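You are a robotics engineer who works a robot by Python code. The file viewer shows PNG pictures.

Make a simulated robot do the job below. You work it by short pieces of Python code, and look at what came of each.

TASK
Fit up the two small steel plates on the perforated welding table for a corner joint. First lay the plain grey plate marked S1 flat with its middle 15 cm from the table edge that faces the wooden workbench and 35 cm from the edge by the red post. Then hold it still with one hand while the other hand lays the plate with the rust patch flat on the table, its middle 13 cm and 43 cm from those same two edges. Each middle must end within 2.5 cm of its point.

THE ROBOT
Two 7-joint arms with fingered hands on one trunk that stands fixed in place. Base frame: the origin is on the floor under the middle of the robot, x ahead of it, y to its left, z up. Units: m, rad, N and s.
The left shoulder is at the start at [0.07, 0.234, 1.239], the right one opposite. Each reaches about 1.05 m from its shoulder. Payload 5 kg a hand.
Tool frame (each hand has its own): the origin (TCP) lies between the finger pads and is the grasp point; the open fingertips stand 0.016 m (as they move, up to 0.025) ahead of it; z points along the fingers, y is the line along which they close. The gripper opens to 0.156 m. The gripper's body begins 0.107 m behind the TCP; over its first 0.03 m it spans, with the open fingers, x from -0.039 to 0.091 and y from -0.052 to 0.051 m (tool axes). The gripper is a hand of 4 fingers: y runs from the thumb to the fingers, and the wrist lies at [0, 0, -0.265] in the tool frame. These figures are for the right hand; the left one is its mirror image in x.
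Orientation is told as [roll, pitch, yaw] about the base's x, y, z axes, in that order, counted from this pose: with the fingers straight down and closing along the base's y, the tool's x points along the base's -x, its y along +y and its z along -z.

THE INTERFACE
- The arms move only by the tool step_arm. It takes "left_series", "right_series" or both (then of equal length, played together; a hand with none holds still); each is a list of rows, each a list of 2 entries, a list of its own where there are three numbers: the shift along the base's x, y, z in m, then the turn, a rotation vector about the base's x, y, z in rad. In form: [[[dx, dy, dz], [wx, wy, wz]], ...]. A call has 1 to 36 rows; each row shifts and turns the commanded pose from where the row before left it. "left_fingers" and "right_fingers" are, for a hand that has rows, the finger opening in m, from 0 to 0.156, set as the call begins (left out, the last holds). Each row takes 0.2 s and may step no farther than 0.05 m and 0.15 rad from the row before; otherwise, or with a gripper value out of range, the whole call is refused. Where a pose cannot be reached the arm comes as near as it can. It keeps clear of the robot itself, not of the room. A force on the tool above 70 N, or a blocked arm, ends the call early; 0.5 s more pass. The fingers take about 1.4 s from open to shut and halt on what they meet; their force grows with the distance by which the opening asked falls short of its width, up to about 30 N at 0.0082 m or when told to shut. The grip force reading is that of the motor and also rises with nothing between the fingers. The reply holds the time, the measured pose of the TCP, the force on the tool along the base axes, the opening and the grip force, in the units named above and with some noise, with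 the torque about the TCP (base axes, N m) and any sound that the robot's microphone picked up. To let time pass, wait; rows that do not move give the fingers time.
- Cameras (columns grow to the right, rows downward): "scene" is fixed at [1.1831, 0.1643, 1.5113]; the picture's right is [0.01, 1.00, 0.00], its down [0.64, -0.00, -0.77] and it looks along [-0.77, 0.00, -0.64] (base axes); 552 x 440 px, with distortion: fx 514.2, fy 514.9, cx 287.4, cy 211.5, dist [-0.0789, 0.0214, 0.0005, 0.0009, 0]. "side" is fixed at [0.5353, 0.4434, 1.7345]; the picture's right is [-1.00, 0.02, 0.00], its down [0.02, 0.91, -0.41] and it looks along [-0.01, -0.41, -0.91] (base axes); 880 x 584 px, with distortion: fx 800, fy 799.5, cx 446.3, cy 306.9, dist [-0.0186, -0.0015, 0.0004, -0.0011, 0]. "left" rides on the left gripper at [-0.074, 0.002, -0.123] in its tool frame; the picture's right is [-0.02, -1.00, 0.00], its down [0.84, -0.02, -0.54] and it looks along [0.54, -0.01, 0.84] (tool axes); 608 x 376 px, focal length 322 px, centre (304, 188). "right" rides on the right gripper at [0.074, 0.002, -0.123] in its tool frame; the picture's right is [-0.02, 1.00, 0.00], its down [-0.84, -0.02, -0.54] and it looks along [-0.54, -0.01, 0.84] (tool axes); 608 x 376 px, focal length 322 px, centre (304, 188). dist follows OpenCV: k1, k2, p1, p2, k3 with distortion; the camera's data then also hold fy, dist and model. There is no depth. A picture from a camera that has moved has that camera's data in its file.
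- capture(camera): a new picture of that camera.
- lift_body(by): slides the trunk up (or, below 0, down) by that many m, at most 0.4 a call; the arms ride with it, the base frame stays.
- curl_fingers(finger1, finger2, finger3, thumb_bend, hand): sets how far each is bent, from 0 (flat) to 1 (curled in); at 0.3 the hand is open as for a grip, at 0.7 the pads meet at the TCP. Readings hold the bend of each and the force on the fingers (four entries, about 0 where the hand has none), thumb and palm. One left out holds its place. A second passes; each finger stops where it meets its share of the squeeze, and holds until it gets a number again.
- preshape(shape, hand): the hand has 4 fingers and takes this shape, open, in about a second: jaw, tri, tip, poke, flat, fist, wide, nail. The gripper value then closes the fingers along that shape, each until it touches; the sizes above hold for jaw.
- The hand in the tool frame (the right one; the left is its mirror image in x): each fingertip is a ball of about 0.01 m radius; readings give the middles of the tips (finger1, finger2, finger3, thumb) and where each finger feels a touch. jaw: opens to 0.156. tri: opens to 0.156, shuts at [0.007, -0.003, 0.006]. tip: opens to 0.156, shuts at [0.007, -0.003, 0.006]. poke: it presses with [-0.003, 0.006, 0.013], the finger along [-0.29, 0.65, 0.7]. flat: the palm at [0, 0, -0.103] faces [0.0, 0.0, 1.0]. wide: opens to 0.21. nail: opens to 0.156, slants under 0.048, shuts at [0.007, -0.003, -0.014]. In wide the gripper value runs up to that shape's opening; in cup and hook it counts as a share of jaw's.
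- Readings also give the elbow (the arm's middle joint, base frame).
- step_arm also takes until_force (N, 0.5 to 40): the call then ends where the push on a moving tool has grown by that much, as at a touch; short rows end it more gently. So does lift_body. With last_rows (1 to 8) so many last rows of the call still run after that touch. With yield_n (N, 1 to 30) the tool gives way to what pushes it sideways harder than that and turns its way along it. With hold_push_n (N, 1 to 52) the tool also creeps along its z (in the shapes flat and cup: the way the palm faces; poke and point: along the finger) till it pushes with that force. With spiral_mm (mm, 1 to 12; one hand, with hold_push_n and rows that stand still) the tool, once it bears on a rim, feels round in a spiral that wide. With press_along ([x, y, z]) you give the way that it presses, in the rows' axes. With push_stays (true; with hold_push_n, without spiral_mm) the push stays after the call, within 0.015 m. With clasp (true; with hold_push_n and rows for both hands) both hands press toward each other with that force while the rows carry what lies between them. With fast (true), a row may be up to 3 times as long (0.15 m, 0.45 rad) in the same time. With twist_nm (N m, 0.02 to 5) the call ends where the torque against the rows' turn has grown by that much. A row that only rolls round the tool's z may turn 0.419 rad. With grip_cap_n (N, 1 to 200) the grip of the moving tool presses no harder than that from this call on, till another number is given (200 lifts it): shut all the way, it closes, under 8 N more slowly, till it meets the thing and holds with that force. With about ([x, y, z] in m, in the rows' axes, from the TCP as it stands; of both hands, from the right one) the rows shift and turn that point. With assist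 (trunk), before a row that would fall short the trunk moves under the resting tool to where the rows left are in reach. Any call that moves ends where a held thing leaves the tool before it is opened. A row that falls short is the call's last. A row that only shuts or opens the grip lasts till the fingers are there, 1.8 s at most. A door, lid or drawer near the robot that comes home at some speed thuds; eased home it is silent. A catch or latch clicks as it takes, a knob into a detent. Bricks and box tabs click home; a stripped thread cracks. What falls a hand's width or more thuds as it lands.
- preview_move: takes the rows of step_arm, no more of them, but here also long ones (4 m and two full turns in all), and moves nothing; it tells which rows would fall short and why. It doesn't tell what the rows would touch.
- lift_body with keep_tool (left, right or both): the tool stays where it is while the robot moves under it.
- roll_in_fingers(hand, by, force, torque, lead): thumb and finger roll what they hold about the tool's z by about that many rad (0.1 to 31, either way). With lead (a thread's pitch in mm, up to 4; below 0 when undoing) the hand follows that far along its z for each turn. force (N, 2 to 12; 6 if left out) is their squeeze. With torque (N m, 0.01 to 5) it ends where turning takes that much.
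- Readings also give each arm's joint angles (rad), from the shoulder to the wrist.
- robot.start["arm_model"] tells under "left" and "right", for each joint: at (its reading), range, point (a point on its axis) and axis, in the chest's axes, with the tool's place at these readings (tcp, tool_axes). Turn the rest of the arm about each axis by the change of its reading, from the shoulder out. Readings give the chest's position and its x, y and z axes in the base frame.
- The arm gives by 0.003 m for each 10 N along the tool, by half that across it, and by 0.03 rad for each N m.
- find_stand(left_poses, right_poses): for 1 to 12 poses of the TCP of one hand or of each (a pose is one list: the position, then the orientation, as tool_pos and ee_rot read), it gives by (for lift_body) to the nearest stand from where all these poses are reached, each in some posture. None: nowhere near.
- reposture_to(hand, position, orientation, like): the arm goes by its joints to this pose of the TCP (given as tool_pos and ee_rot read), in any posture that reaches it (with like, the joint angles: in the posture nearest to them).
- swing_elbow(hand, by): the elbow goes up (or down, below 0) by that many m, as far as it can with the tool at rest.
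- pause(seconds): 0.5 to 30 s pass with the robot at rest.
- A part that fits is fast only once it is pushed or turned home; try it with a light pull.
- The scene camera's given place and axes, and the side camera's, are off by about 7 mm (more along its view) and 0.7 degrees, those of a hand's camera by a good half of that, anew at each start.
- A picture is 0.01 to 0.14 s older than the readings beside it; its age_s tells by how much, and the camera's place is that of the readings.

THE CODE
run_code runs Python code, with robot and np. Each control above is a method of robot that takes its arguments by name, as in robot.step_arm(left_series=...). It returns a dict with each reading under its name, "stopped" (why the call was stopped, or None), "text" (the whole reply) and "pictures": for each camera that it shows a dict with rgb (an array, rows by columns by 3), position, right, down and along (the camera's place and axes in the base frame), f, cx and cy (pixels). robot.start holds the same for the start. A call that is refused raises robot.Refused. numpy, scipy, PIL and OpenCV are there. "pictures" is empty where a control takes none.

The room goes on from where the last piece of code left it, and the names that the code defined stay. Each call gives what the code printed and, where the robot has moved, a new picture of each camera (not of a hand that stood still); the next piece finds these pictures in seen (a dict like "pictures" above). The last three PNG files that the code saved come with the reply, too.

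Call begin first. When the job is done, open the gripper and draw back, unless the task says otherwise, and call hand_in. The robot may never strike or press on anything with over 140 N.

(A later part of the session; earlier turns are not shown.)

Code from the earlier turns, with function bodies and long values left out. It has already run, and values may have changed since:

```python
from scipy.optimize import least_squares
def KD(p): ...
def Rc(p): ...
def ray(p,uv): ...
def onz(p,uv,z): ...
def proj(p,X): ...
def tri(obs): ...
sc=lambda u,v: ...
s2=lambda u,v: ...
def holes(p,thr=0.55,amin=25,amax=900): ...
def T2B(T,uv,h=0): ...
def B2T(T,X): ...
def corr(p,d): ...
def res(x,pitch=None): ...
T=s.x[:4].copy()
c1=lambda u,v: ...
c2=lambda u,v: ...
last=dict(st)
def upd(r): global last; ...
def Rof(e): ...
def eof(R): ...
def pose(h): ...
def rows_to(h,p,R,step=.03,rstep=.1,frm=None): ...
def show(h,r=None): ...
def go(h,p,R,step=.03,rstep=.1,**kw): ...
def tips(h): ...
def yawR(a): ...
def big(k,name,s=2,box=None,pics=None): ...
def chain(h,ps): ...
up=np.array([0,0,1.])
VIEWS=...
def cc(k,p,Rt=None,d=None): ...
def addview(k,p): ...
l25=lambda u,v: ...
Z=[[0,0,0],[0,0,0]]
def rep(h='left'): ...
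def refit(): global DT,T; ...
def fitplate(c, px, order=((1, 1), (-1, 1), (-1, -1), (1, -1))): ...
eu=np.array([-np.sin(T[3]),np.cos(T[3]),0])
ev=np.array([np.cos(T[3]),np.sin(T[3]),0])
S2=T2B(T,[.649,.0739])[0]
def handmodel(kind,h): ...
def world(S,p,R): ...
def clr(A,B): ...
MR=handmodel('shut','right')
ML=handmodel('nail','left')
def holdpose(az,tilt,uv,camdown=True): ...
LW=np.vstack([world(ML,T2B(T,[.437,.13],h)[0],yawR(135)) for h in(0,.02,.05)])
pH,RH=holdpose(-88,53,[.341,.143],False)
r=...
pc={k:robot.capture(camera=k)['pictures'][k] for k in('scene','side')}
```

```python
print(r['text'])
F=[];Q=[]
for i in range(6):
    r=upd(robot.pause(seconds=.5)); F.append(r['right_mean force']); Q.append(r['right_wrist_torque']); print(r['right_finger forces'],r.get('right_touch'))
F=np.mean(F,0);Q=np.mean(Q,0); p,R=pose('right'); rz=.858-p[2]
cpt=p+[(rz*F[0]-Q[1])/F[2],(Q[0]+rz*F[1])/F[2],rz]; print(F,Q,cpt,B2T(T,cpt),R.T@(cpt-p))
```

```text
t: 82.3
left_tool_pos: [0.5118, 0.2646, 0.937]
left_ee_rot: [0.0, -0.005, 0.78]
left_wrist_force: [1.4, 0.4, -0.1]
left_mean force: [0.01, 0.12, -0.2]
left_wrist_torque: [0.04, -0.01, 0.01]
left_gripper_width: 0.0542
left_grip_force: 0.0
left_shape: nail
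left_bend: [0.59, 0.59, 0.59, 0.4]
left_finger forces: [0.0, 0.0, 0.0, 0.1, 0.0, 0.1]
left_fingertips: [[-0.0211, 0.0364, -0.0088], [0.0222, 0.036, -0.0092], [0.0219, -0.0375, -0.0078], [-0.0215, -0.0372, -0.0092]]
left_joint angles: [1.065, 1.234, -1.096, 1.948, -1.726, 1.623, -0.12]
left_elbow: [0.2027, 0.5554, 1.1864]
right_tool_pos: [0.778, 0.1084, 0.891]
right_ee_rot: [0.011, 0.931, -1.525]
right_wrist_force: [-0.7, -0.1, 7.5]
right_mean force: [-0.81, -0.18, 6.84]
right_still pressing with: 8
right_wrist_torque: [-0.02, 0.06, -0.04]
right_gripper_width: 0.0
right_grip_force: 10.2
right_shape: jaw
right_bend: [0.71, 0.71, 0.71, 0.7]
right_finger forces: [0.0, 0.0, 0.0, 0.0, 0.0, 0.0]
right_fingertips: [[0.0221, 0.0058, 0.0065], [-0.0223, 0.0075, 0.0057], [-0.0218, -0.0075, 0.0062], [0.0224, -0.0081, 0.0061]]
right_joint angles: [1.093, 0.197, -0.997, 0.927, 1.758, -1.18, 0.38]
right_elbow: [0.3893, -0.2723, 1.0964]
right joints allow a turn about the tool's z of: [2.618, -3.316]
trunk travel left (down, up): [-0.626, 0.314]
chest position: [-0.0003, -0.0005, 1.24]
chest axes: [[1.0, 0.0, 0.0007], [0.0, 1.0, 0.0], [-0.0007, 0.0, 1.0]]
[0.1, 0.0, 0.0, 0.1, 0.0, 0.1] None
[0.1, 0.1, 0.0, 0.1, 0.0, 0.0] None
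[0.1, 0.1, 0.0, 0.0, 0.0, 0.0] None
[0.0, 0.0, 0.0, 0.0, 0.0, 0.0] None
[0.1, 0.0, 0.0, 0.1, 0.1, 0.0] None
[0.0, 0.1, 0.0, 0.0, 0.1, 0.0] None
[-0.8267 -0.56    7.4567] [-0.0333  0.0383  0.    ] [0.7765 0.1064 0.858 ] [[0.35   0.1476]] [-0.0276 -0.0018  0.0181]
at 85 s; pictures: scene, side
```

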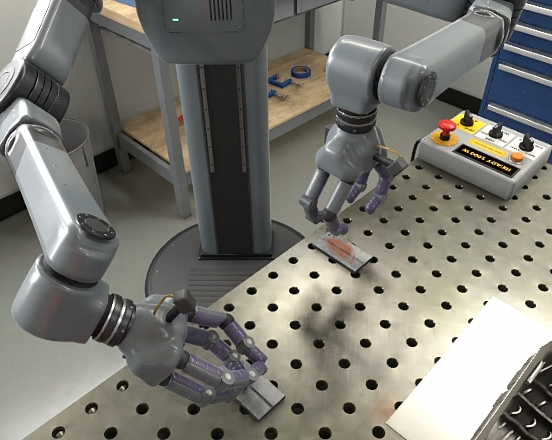

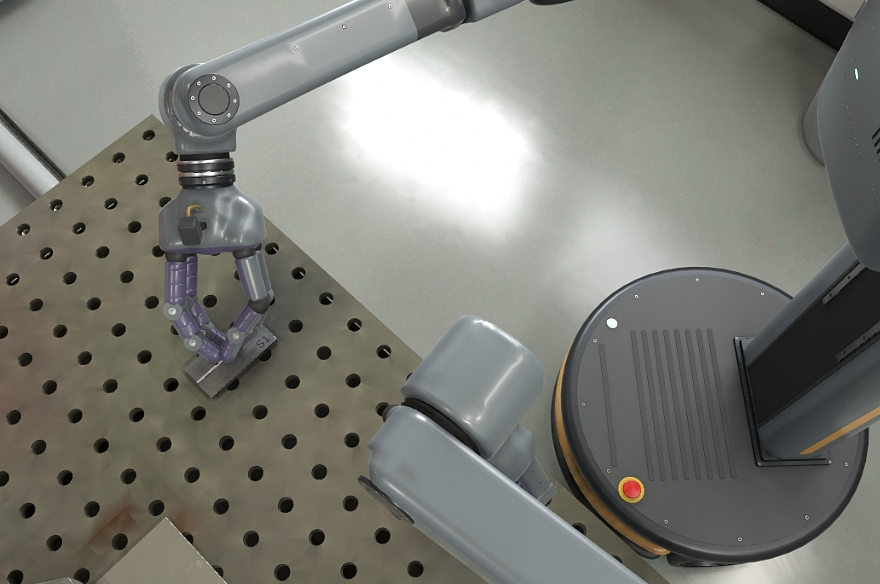

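```python
r=upd(robot.step_arm(right_series=[[[0,0,.004],[0,0,0]]]*4+[Z]*2)); show('right')
r=upd(robot.step_arm(right_series=[Z]*5,right_fingers=.008)); rep('right'); print(B2T(T,tips('right')))
r=upd(robot.step_arm(right_series=[[[0,0,-.0012],[0,0,0]]]*20,until_force=3)); rep('right')
if r['stopped']:
    r=upd(robot.step_arm(right_series=[Z]*8,hold_push_n=8,press_along=[0,0,-1],push_stays=True)); rep('right'); print(r.get('right_mean force'),B2T(T,tips('right')))
```

```text
right stopped None pos [0.7796 0.1087 0.9024] uv [0.3495 0.1514] rot [  0.6  53.3 -87.5] F [-0.5, 0.1, 0.9] Tq [-0.01, 0.01, 0.01] w 0.0 gf 10.0 ff [0.0, 0.0, 0.0, 0.0, 0.1, 0.0]
right stopped None pos [0.7794 0.1089 0.9022] uv [0.3497 0.1514] rot [  0.6  53.3 -87.5] F [0.4, 0.0, -1.0] Tq [0.01, 0.01, 0.0] w 0.0088 gf 0.1 ff [0.0, 0.0, 0.0, 0.0, 0.1, 0.1]
 tips [[0.0219, 0.0131, 0.0053], [-0.0216, 0.0145, 0.0068], [-0.0223, -0.0121, 0.006], [0.0228, -0.014, 0.0055]] 
 touch None 
 tip h [0.0667 0.0309 0.0307 0.0671]
[[0.3535 0.1727]
 [0.3343 0.157 ]
 [0.3517 0.1368]
 [0.3725 0.1534]]
right stopped stopped in row 13 (right hand): the force on the tool changed by as much as was asked; the commanded pose now lies on the row's line, as far along as the tool got pos [0.779  0.1076 0.8913] uv [0.3491 0.1502] rot [  0.6  53.3 -87.5] F [1.2, 0.2, 0.3] Tq [-0.01, -0.01, -0.01] w 0.0089 gf 0.0 ff [0.0, 0.2, 0.4, 0.1, 0.0, 0.0]
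 tips [[0.0219, 0.0131, 0.0053], [-0.0216, 0.0145, 0.0068], [-0.0211, -0.0133, 0.0067], [0.0228, -0.014, 0.0055]] 
 touch [None, None, [-0.0281, -0.0124, 0.0167], None] 
 tip h [0.0558 0.02   0.0203 0.0562]
right stopped None pos [0.7789 0.1073 0.8912] uv [0.349  0.1499] rot [  0.6  53.5 -87.5] F [-0.3, 0.3, 7.5] Tq [-0.03, 0.09, 0.03] w 0.0087 gf 0.1 ff [0.1, 0.9, 8.0, 0.0, 0.0, 0.1]
 tips [[0.0219, 0.0131, 0.0053], [-0.0222, 0.0129, 0.0057], [-0.0223, -0.0126, 0.0062], [0.0228, -0.014, 0.0055]] 
 touch [None, [-0.0285, 0.0117, 0.0171], [-0.0283, -0.0121, 0.017], None] 
 tip h [0.0557 0.02   0.0195 0.0562]
[-0.1, -0.06, 7.26] [[0.3527 0.1712]
 [0.3338 0.1535]
 [0.3514 0.1351]
 [0.3717 0.1518]]
at 93 s; pictures: scene, right, side
```

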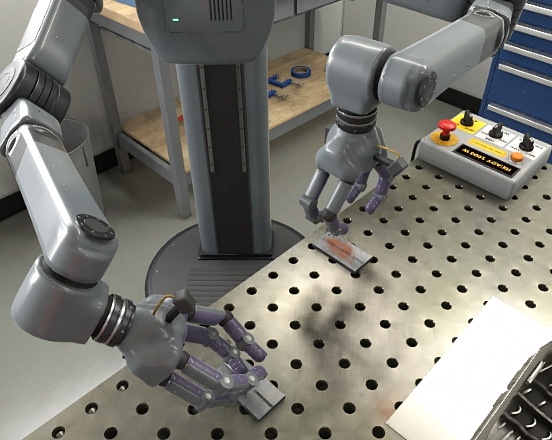

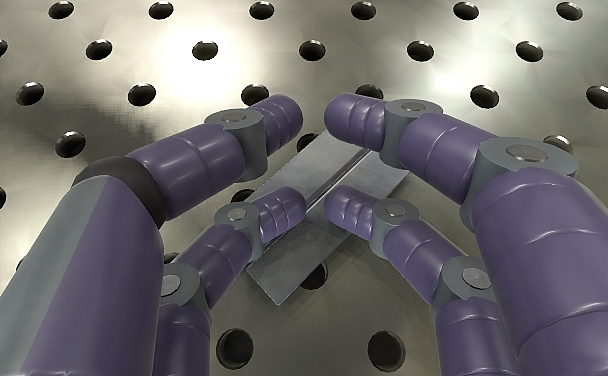

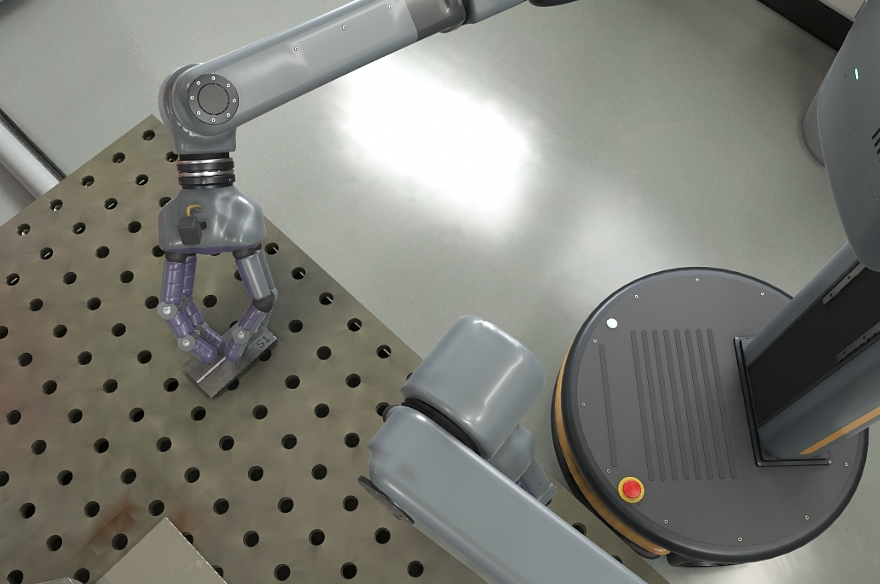

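```python
x,e=fitplate(cc('left',VIEWS[-1][1],VIEWS[-1][2]),[l25(675,62),l25(903,64),l25(864,455),l25(689,451)]); print('S2',x,np.degrees(x[3]),e,B2T(T,x[:3]))
S2=np.r_[x[:2],.85]; yaw2=np.degrees(x[3]); pg=S2+.005*ev
r=go('left',pg+.03*up,yawR(yaw2),step=.01)
r=upd(robot.pause(seconds=1.5)); show('left'); show('right'); print(r.get('right_still pressing with'),r['right_mean force'])
big('left','l.png',2.5,pics=robot.capture(camera='left')['pictures'])
```

```text
S2 [0.5122 0.265  0.8571 0.7905] 45.291837414967546 0.46318996814325075 [[0.6491 0.0729]]
left stopped None pos [0.5164 0.2681 0.8785] uv [0.6483 0.0781] rot [ 0.1 -0.1 45.2] F [-0.3, 1.2, 0.5] Tq [0.04, -0.02, -0.01] w 0.0542 gf 0.1 ff [0.0, 0.0, 0.1, 0.1, 0.0, 0.0]
left stopped None pos [0.5165 0.2681 0.8788] uv [0.6482 0.0782] rot [ 0.1 -0.2 45.2] F [-0.3, -0.3, -0.1] Tq [-0.04, 0.02, -0.01] w 0.0542 gf 0.2 ff [0.1, 0.0, 0.0, 0.0, 0.1, 0.1]
right stopped None pos [0.7788 0.1072 0.8908] uv [0.349  0.1497] rot [  0.6  53.4 -87.5] F [-0.1, -0.6, 6.6] Tq [0.01, 0.07, 0.0] w 0.008 gf 0.0 ff [0.0, 0.9, 5.8, 0.1, 0.1, 0.0]
8 [-0.66, -0.24, 8.45]
at 96 s; pictures: scene, left, side, l.png
```

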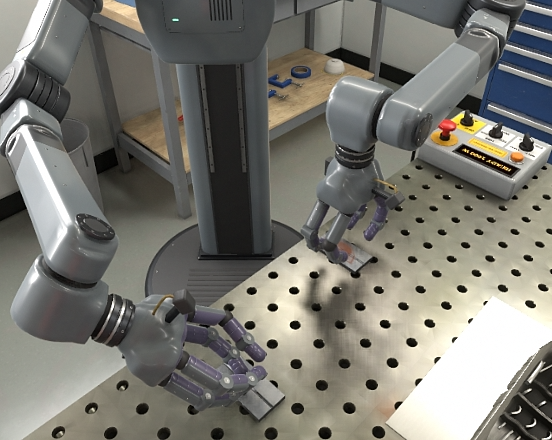

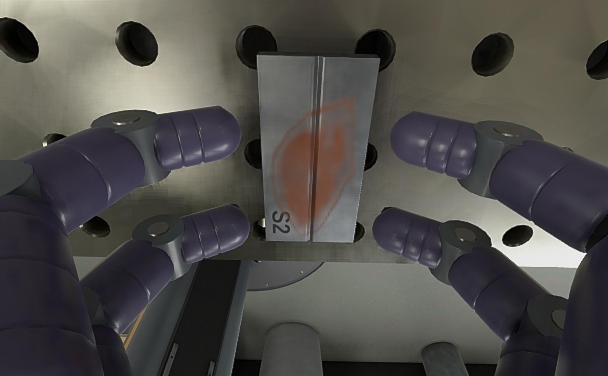

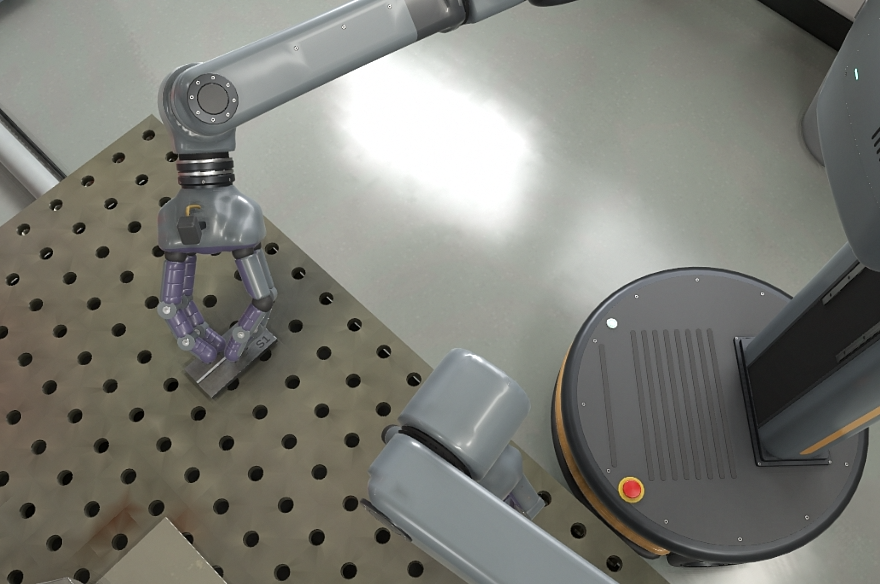

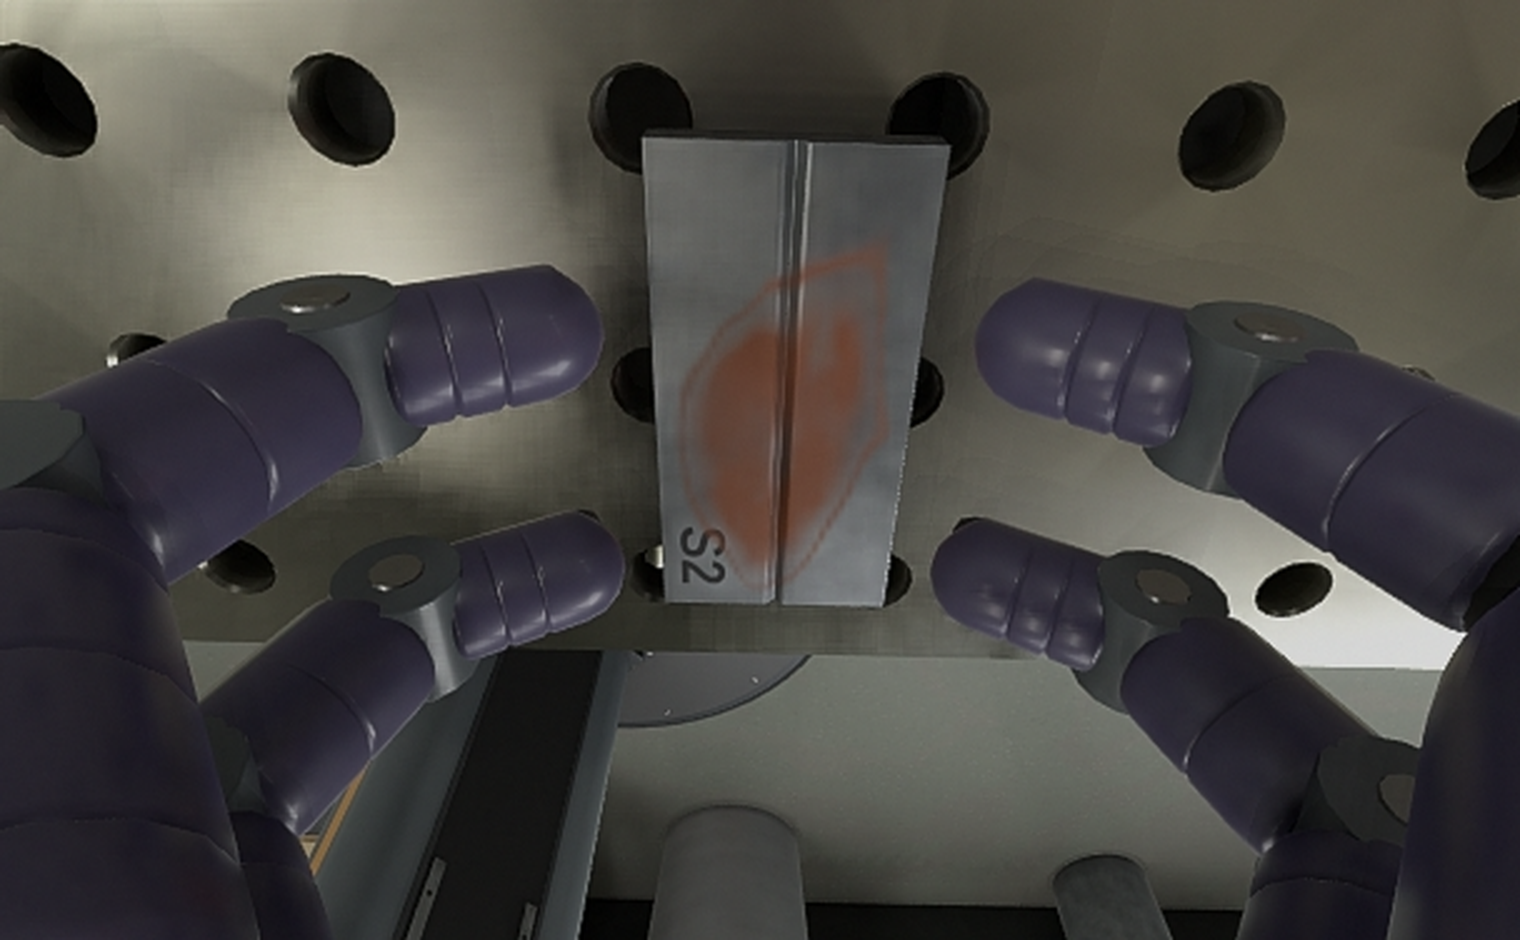

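```python
def rs(): print('   R:',r.get('right_still pressing with'),r['right_wrist_force'],r['right_finger forces'],r['right_tool_pos'])
r=upd(robot.step_arm(left_series=[[[0,0,-.005],[0,0,0]]]*3+[Z]*2)); show('left'); rs()
r=upd(robot.step_arm(left_series=[[[0,0,-.0012],[0,0,0]]]*14,until_force=3)); rep(); rs()
assert last['left_tool_pos'][2]<.855
r=upd(robot.step_arm(left_series=[Z]*4,left_fingers=0.0505)); rep(); rs()
r=upd(robot.step_arm(left_series=[Z]*7,hold_push_n=9)); rep(); rs()
```

```text
left stopped None pos [0.5166 0.2676 0.864 ] uv [0.6478 0.0779] rot [ 0.1 -0.2 45.2] F [-0.4, 0.4, -0.5] Tq [-0.03, 0.01, -0.01] w 0.0542 gf 0.1 ff [0.1, 0.0, 0.0, 0.0, 0.1, 0.0]
   R: 8 [-1.0, -0.5, 7.4] [0.0, 0.7, 7.3, 0.1, 0.0, 0.0] [0.7787, 0.1079, 0.8905]
left stopped stopped in row 13 (left hand): the force on the tool changed by as much as was asked; the commanded pose now lies on the row's line, as far along as the tool got pos [0.5165 0.2692 0.8532] uv [0.649 0.079] rot [ 0.  -0.1 45.2] F [0.3, 1.3, 0.8] Tq [-0.03, -0.03, -0.02] w 0.054 gf 0.0 ff [0.1, 0.1, 0.4, 0.0, 0.1, 0.0]
 tips [[-0.0211, 0.0364, -0.0088], [0.0215, 0.0371, -0.009], [0.022, -0.0361, -0.0078], [-0.0215, -0.0372, -0.0092]] 
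 touch [None, None, [0.0238, -0.0318, 0.0019], None] 
 tip h [0.012  0.0122 0.011  0.0124]
   R: 8 [0.2, -0.1, 7.0] [0.0, 0.5, 6.4, 0.0, 0.0, 0.0] [0.7786, 0.1077, 0.8906]
left stopped None pos [0.516  0.2692 0.8528] uv [0.6494 0.0786] rot [ 0.1 -0.1 45.2] F [-0.2, 0.3, 0.5] Tq [0.0, 0.01, 0.01] w 0.0511 gf 0.8 ff [0.0, 0.3, 0.3, 0.0, 0.1, 0.1]
 tips [[-0.0225, 0.0329, -0.0099], [0.0221, 0.0333, -0.0098], [0.022, -0.0342, -0.0097], [-0.0221, -0.0341, -0.0097]] 
 touch None 
 tip h [0.0128 0.0126 0.0124 0.0125]
   R: 8 [-0.4, -0.3, 9.4] [0.0, 1.5, 7.4, 0.0, 0.1, 0.1] [0.7789, 0.1076, 0.8907]
left stopped stopped in row 2 (left hand): the held thing left the tool; the commanded pose is now the measured one pos [0.5165 0.2691 0.8503] uv [0.649  0.0789] rot [ 0.1 -0.2 45.1] F [-0.2, -0.9, 0.0] Tq [-0.02, 0.01, 0.01] w 0.0498 gf 0.0 ff [0.0, 0.0, 0.0, 0.0, 0.0, 0.1]
 tips [[-0.0225, 0.0348, -0.0123], [0.022, 0.0341, -0.0121], [0.022, -0.0356, -0.0123], [-0.0223, -0.0346, -0.0126]] 
 touch None 
 tip h [0.0128 0.0124 0.0124 0.0129]
   R: 8 [0.5, -0.2, 9.4] [0.0, 0.3, 8.7, 0.1, 0.0, 0.0] [0.779, 0.1075, 0.8907]
at 103 s; pictures: scene, left, side
```

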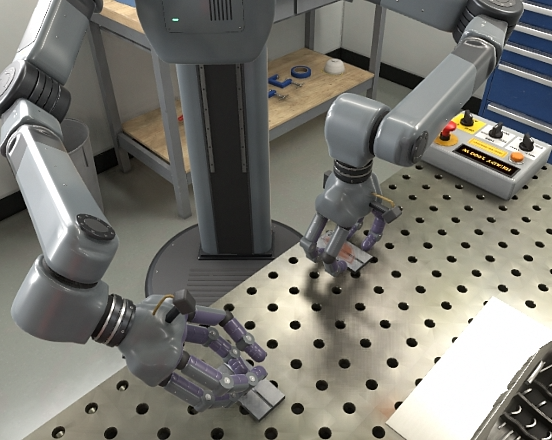

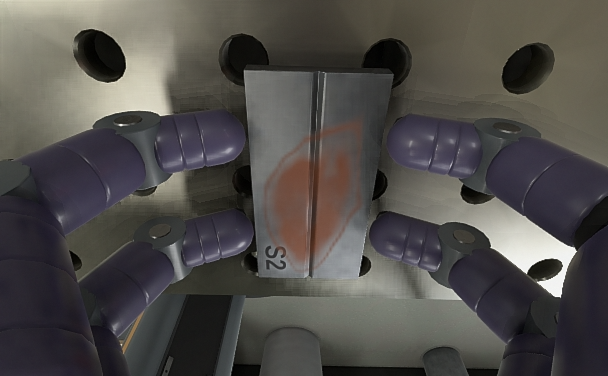

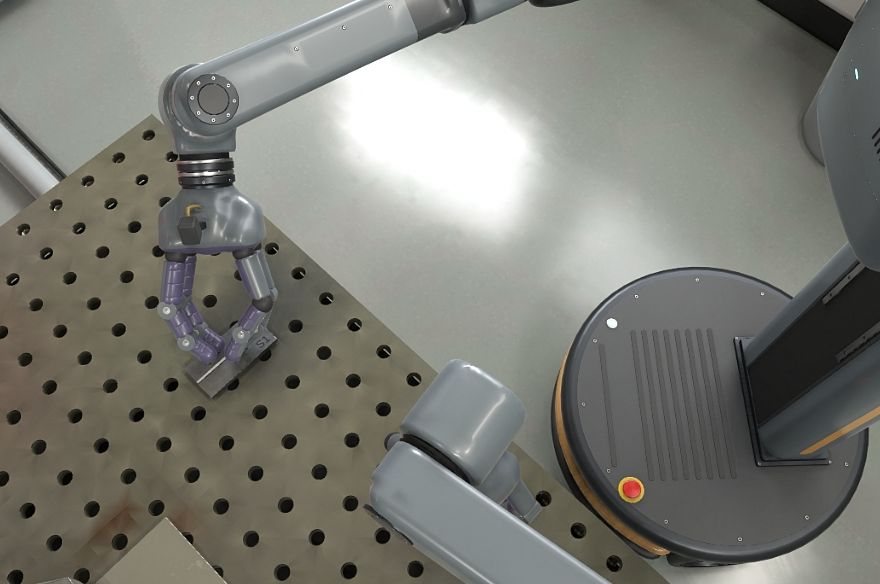

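```python
r=upd(robot.step_arm(left_series=[Z]*7,hold_push_n=9)); rep(); rs()
if not r['stopped']:
    r=upd(robot.step_arm(left_series=[Z]*8,left_fingers=0.0,grip_cap_n=12,hold_push_n=9)); rep(); rs()
```

```text
left stopped None pos [0.5172 0.2685 0.8495] uv [0.648 0.079] rot [-0.1 -0.1 45.2] F [-0.5, 1.1, 9.8] Tq [-0.07, 0.16, 0.02] w 0.0498 gf 0.1 ff [1.8, 4.4, 4.0, 0.1, 0.0, 0.1]
 tips [[-0.0225, 0.0348, -0.0123], [0.0224, 0.0351, -0.012], [0.0216, -0.0336, -0.0121], [-0.0223, -0.0346, -0.0126]] 
 touch [[-0.021, 0.0299, -0.0027], [0.0227, 0.0292, -0.0019], [0.0234, -0.0289, -0.0019], None] 
 tip h [0.0118 0.0114 0.0116 0.0122]
   R: 8 [0.4, 0.6, 6.7] [0.0, 1.0, 6.5, 0.0, 0.0, 0.0] [0.7789, 0.1077, 0.8906]
left stopped None pos [0.517  0.2685 0.8466] uv [0.6482 0.0788] rot [-0.1 -0.2 45.2] F [-0.8, 1.9, 9.3] Tq [-0.02, 0.06, -0.01] w 0.0433 gf 12.1 ff [10.1, 10.4, 9.9, 0.0, 8.5, 0.1]
 tips [[-0.0218, 0.032, -0.0125], [0.0223, 0.0314, -0.0128], [0.0218, -0.0317, -0.0119], [-0.0222, -0.0324, -0.0133]] 
 touch [[-0.0224, 0.0246, -0.0096], [0.0221, 0.0248, -0.0093], [0.0225, -0.025, -0.0103], [-0.0217, -0.0246, -0.0107]] 
 tip h [0.0091 0.0093 0.0085 0.01  ]
   R: 8 [0.6, 0.8, 8.7] [0.0, 0.1, 7.6, 0.0, 0.0, 0.0] [0.7788, 0.1076, 0.8907]
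at 107 s; pictures: scene, left, side
```

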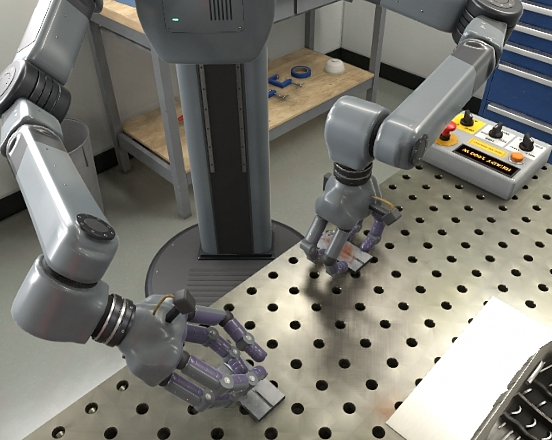

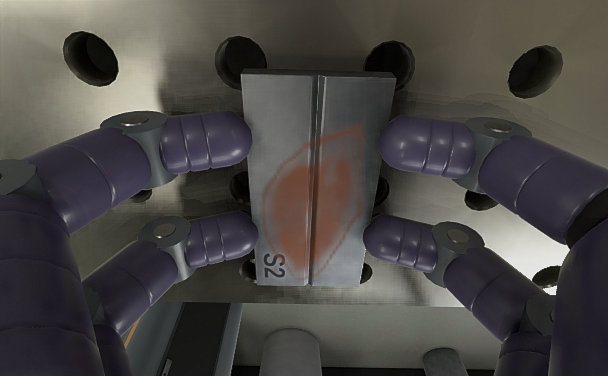

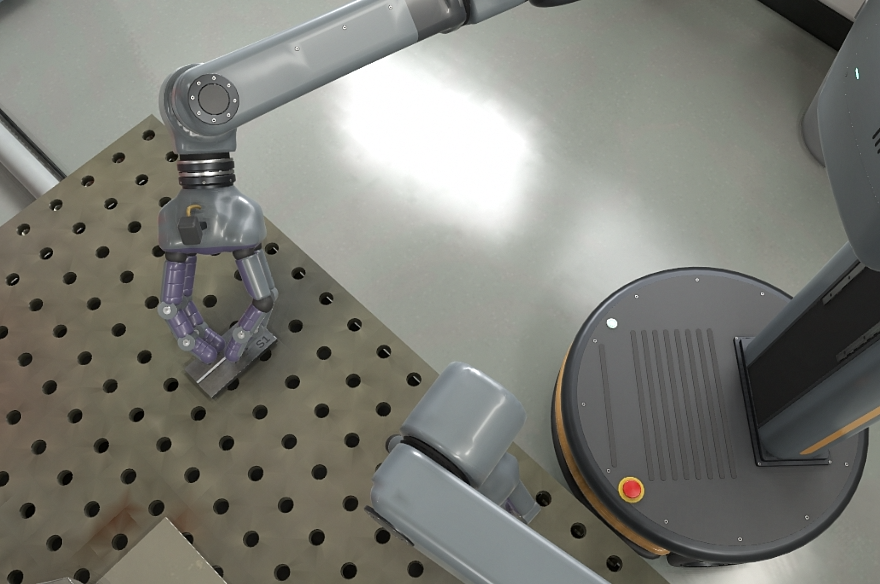

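```python
r=upd(robot.step_arm(left_series=[[[0,0,.002],[0,0,0]]]*12+[Z]*4)); rep(); rs(); print(r.get('left_mean force'))
r=upd(robot.pause(seconds=1)); rep(); rs(); print(r.get('left_mean force'))
pc={k:robot.capture(camera=k)['pictures'][k] for k in('left',)}
big('left','l.png',2.5,pics=pc)
```

```text
left stopped None pos [0.5177 0.2696 0.8666] uv [0.6485 0.0801] rot [ 0.1 -0.2 45.1] F [-0.5, 0.4, -3.8] Tq [0.04, -0.01, 0.04] w 0.0406 gf 12.0 ff [6.7, 6.6, 5.6, 0.1, 7.4, 0.1]
 tips [[-0.0221, 0.0314, -0.0131], [0.022, 0.0311, -0.0138], [0.0223, -0.0298, -0.0133], [-0.0221, -0.0309, -0.0123]] 
 touch [[-0.0217, 0.0247, -0.0036], [0.023, 0.0254, -0.0034], [0.0227, -0.025, -0.0038], [-0.0222, -0.0248, -0.0039]] 
 tip h [0.0299 0.0304 0.0298 0.0289]
   R: 8 [0.3, -1.3, 8.0] [0.0, 0.4, 8.7, 0.1, 0.0, 0.0] [0.7792, 0.1077, 0.8906]
[-0.15, -0.03, -2.82]
left stopped None pos [0.5179 0.2695 0.8664] uv [0.6482 0.0802] rot [ 0.1 -0.2 45.1] F [-0.6, -0.9, -3.1] Tq [0.01, 0.02, 0.05] w 0.0406 gf 12.3 ff [6.8, 6.5, 5.7, 0.1, 7.4, 0.1]
 tips [[-0.0221, 0.0314, -0.0131], [0.022, 0.0311, -0.0138], [0.0223, -0.0298, -0.0133], [-0.0221, -0.0309, -0.0123]] 
 touch [[-0.0219, 0.0251, -0.0035], [0.0225, 0.0248, -0.004], [0.0226, -0.0252, -0.0045], [-0.0219, -0.0249, -0.0039]] 
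 tip h [0.0297 0.0302 0.0296 0.0287]
   R: 8 [1.0, -1.0, 8.8] [0.0, 0.0, 8.5, 0.1, 0.1, 0.1] [0.7789, 0.1076, 0.8907]
[0.3, 0.03, -3.17]
at 112 s; pictures: scene, left, side, l.png
```

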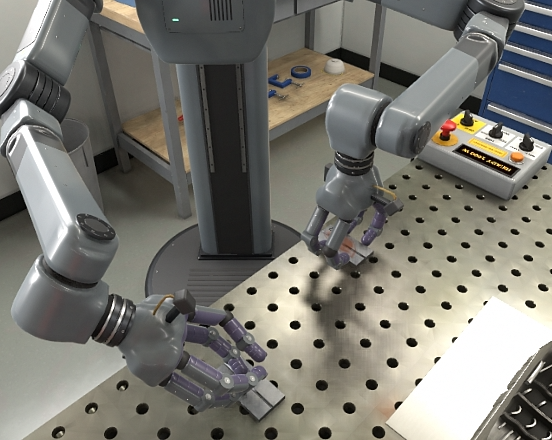

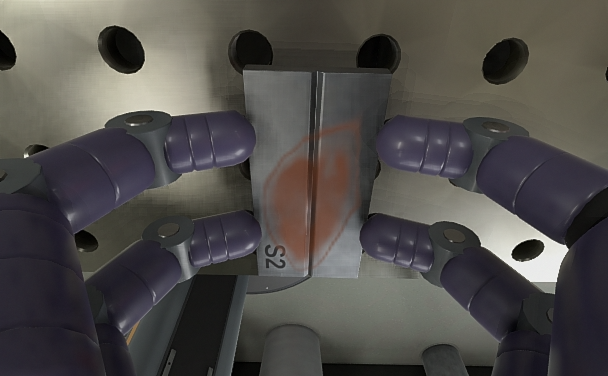

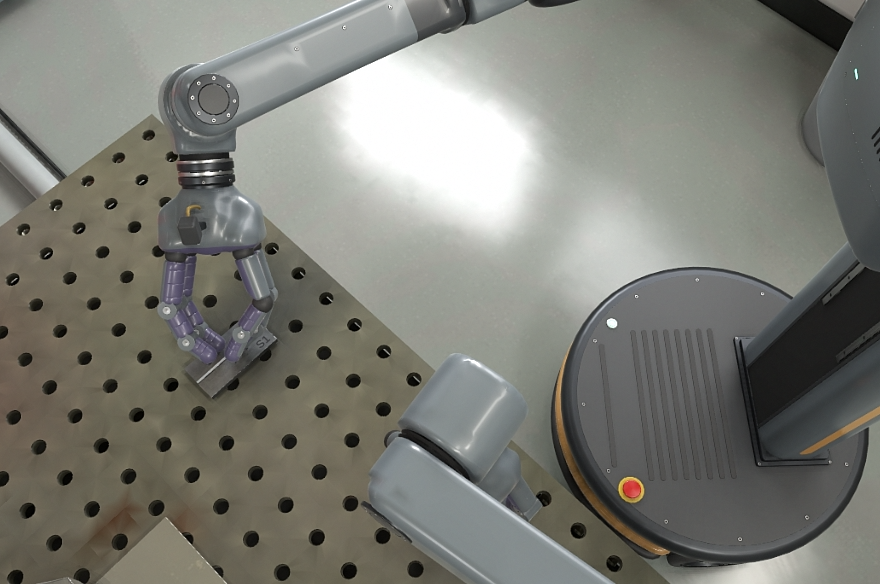

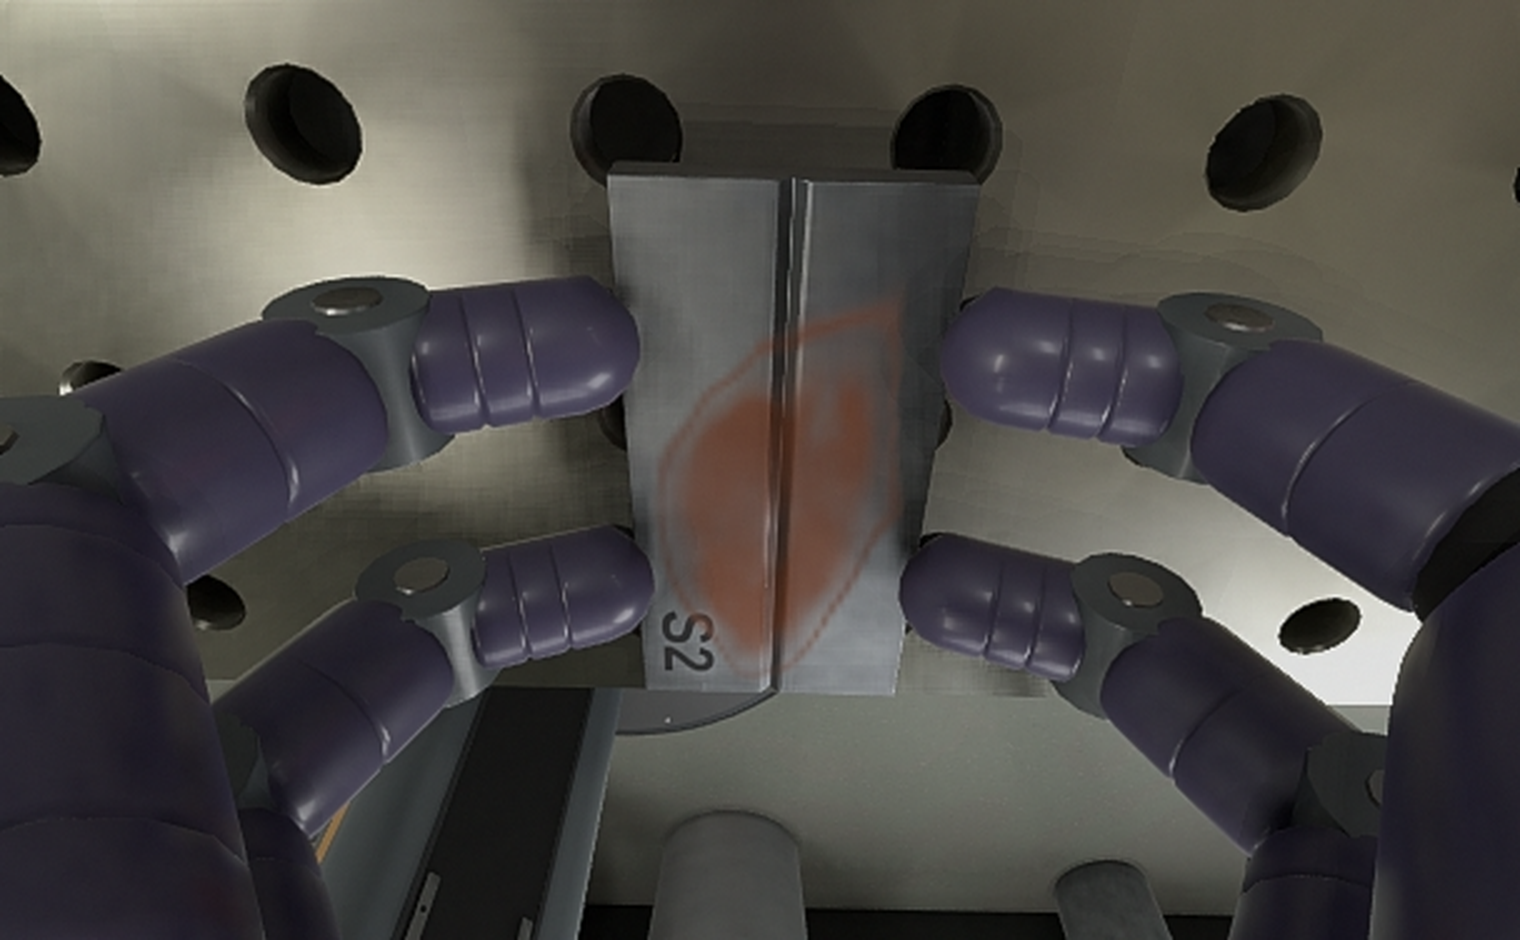

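```python
x,e=fitplate(cc('left',pc['left']),[l25(608,175),l25(979,185),l25(894,695),l25(647,688)])
p,R=pose('left'); offT=R.T@(x[:3]-p); dyaw=np.degrees(x[3]-last['left_ee_rot'][2]); print(x,e,offT,dyaw)
zc=.867
def at(u,v,yaw,z):
    R=yawR(yaw-dyaw); q=T2B(T,[u,v])[0]-R@offT; q[2]=z; return q,R
r=go('left',*at(.58,.13,45,zc),step=.005); rs()
r=go('left',*at(.56,.13,135,zc),step=.005,rstep=.05); rs(); print(r['left_joint angles'])
assert not r['stopped']
r=go('left',*at(.48,.13,135,zc),step=.005); rep(); rs()
big('left','l.png',2.5,pics=robot.capture(camera='left')['pictures'])
```

```text
[0.5115 0.2677 0.8726 0.7882] 0.3628008096838471 [ 0.0057  0.0033 -0.0062] 0.07070737357344815
left stopped None pos [0.6071 0.257  0.8663] uv [0.5763 0.1344] rot [ 0.1 -0.2 45.1] F [-0.5, 0.4, -2.6] Tq [0.05, 0.0, -0.01] w 0.0403 gf 12.2 ff [6.7, 6.2, 5.4, 0.0, 7.5, 0.0]
   R: 8 [0.8, 0.3, 6.9] [0.0, 0.0, 7.0, 0.1, 0.0, 0.0] [0.7792, 0.1065, 0.8918]
left stopped None pos [0.6126 0.2475 0.8662] uv [0.5657 0.1315] rot [  0.1   0.4 134.9] F [0.0, 0.5, -3.3] Tq [0.01, -0.02, 0.0] w 0.0403 gf 12.2 ff [6.8, 6.0, 5.2, 0.0, 7.4, 0.1]
   R: 8 [-0.3, -0.8, 8.6] [0.1, 0.0, 7.7, 0.0, 0.0, 0.0] [0.778, 0.1075, 0.8899]
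[0.974, 0.939, -1.035, 1.588, -1.908, 1.602, 1.332]
left stopped None pos [0.6709 0.1919 0.8664] uv [0.4852 0.1334] rot [ -0.3  -0.1 134.8] F [0.8, -0.5, -3.1] Tq [0.01, 0.03, 0.01] w 0.0403 gf 11.6 ff [6.6, 6.2, 5.5, 0.0, 7.1, 0.0]
left stopped None pos [0.6709 0.1919 0.8664] uv [0.4852 0.1334] rot [ -0.3  -0.1 134.8] F [0.8, -0.5, -3.1] Tq [0.01, 0.03, 0.01] w 0.0403 gf 11.6 ff [6.6, 6.2, 5.5, 0.0, 7.1, 0.0]
 tips [[-0.0227, 0.0302, -0.013], [0.0221, 0.0296, -0.0126], [0.0223, -0.0298, -0.0133], [-0.0221, -0.0309, -0.0123]] 
 touch [[-0.0216, 0.0257, -0.004], [0.0225, 0.0252, -0.0026], [0.0218, -0.0249, -0.0031], [-0.0221, -0.0244, -0.0053]] 
 tip h [0.0293 0.0288 0.0298 0.0289]
   R: 8 [0.6, 0.5, 8.0] [0.1, 0.0, 7.7, 0.0, 0.1, 0.0] [0.7781, 0.1073, 0.8901]
at 127 s; pictures: scene, left, side, l.png
```

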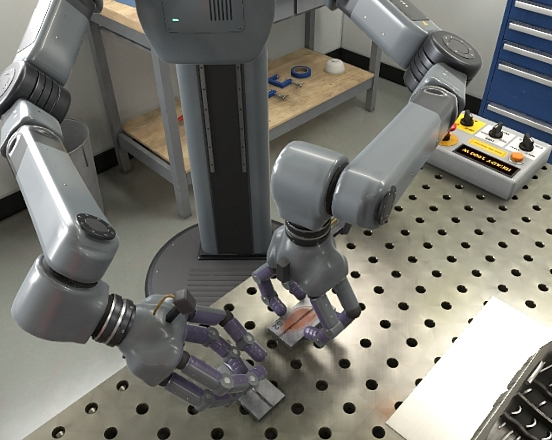

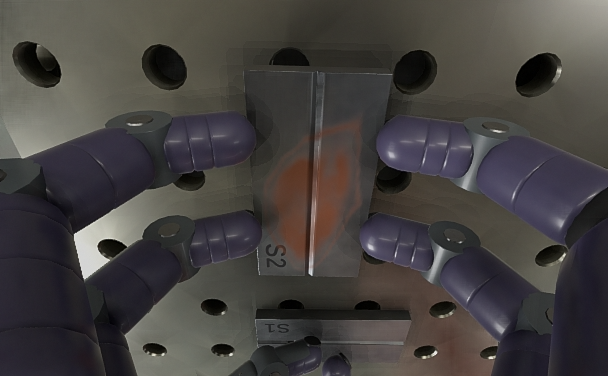

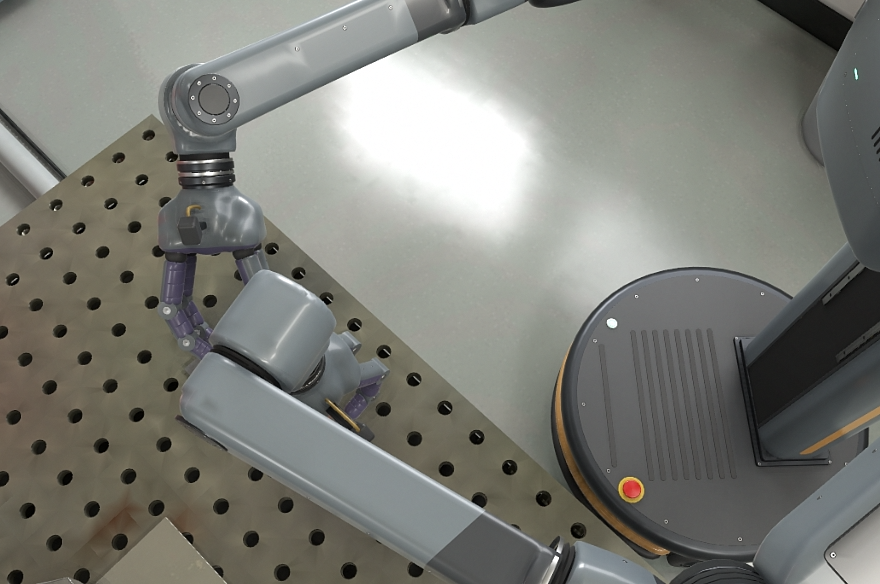

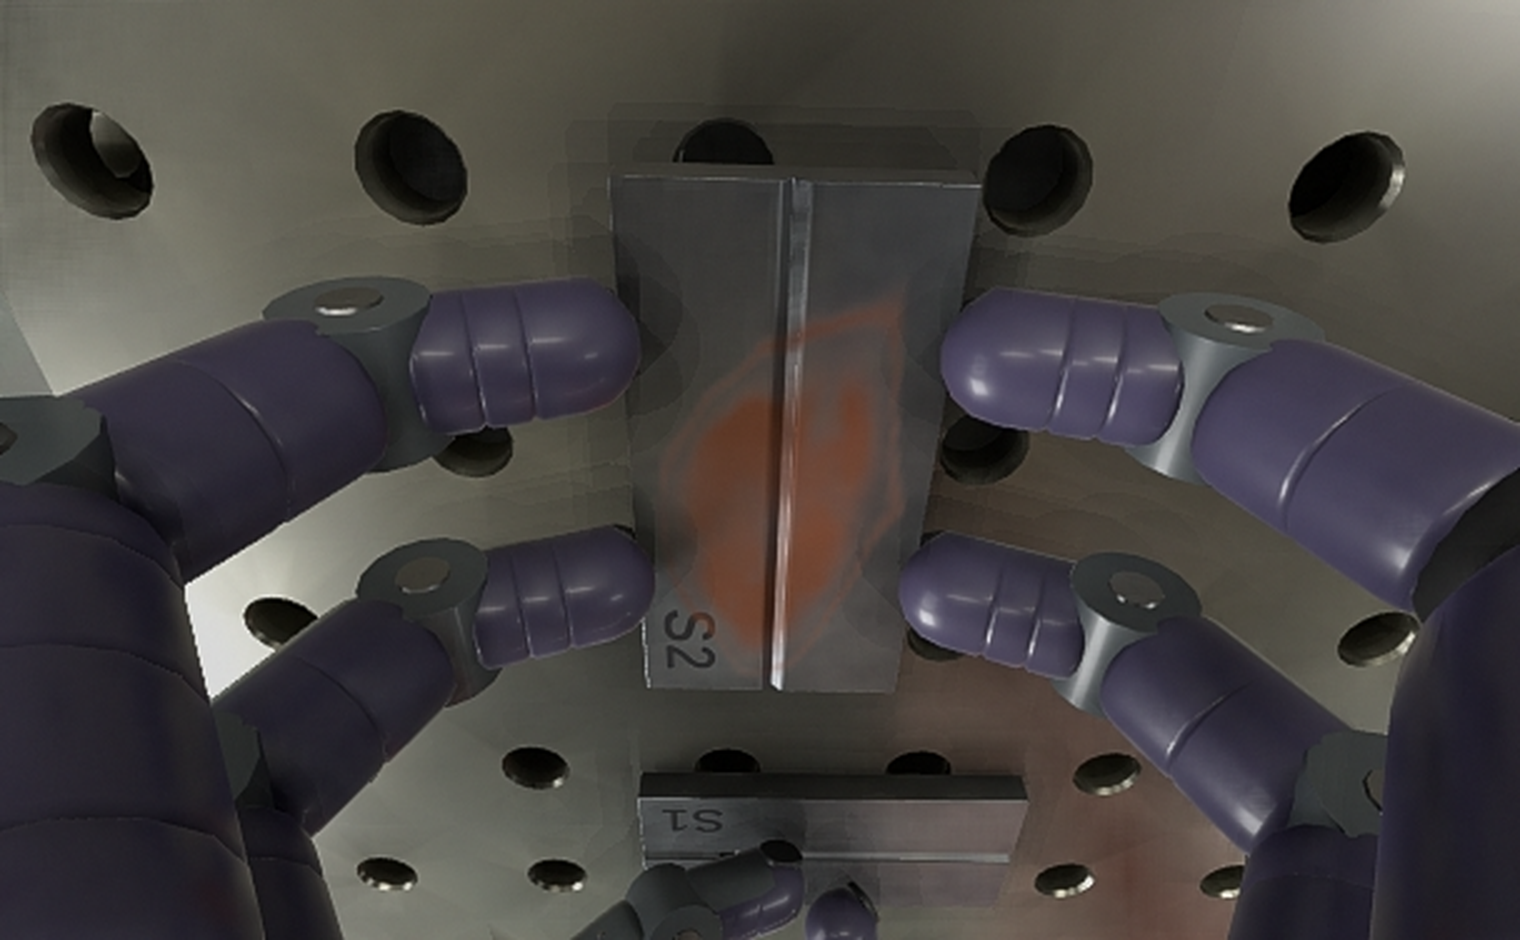

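```python
def local(k,p,px=None,**kw):
    c=cc(k,p); h=holes(p,thr=.68,amax=2500,**kw) if px is None else np.array(px)
    q=B2T(T,onz(c,h,T[2])); ij=np.round((q-.025)/.05); e=np.linalg.norm(q-(ij*.05+.025),axis=1); ok=(e<.008)&(ij.min(1)>=0)
    f=lambda d:np.r_[(proj(corr(c,d),T2B(T,ij[ok]*.05+.025))-h[ok]).ravel()/.5,d[:3]/.003,d[3:]/.01]
    s=least_squares(f,np.zeros(6),loss='soft_l1',x_scale=.01); print('local',k,ok.sum(),s.x,np.abs(s.fun[:-6]).mean()*.5); return corr(c,s.x)
c=local('left',seen['left'],[l25(*a) for a in[(93,160),(411,167),(1037,180),(1345,186),(535,767),(1106,774),(388,874),(557,875),(1063,880),(1378,638)]])
x,e=fitplate(c,[l25(611,176),l25(981,185),l25(894,692),l25(649,687)]); q2=B2T(T,x[:3])[0]; print('S2',q2,x[2],np.degrees(x[3]),e)
print('S1 edge',B2T(T,onz(c,[l25(639,798),l25(1028,799)],.858)))
d=(.433-q2[0])*eu+(.129-q2[1])*ev; n=12
r=upd(robot.step_arm(left_series=[[(d/n).tolist(),[0,0,0]]]*n+[Z]*3,until_force=6)); rep(); rs()
pc={k:robot.capture(camera=k)['pictures'][k] for k in('left','scene')}
big('left','l.png',2.5,pics=pc); big('scene','s.png',5,(150,240,370,440),pics=pc)
```

```text
local left 10 [ 0.0015  0.0028 -0.0007  0.0009  0.0012 -0.0003] 0.1537164253587772
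S2 [0.4791 0.1351] 0.8713930831527791 134.7618543006868 0.28955376854764836
S1 edge [[0.3735 0.1029]
 [0.3747 0.202 ]]
left stopped None pos [0.6993 0.1553 0.8676] uv [0.4392 0.1276] rot [ -0.4   0.  134.9] F [0.1, 0.7, -3.3] Tq [0.01, 0.02, 0.01] w 0.0403 gf 11.9 ff [6.6, 6.1, 5.6, 0.0, 7.3, 0.0]
 tips [[-0.0227, 0.0302, -0.013], [0.0221, 0.0296, -0.0126], [0.0223, -0.0298, -0.0133], [-0.0221, -0.0309, -0.0123]] 
 touch [[-0.0215, 0.0251, -0.004], [0.0224, 0.0253, -0.0027], [0.0222, -0.0248, -0.0033], [-0.0218, -0.0246, -0.0033]] 
 tip h [0.0304 0.03   0.0311 0.0301]
   R: 8 [0.4, 0.4, 6.7] [0.0, 0.0, 7.4, 0.0, 0.1, 0.0] [0.7784, 0.1071, 0.8902]
at 130 s; pictures: scene, left, side, l.png, s.png
```

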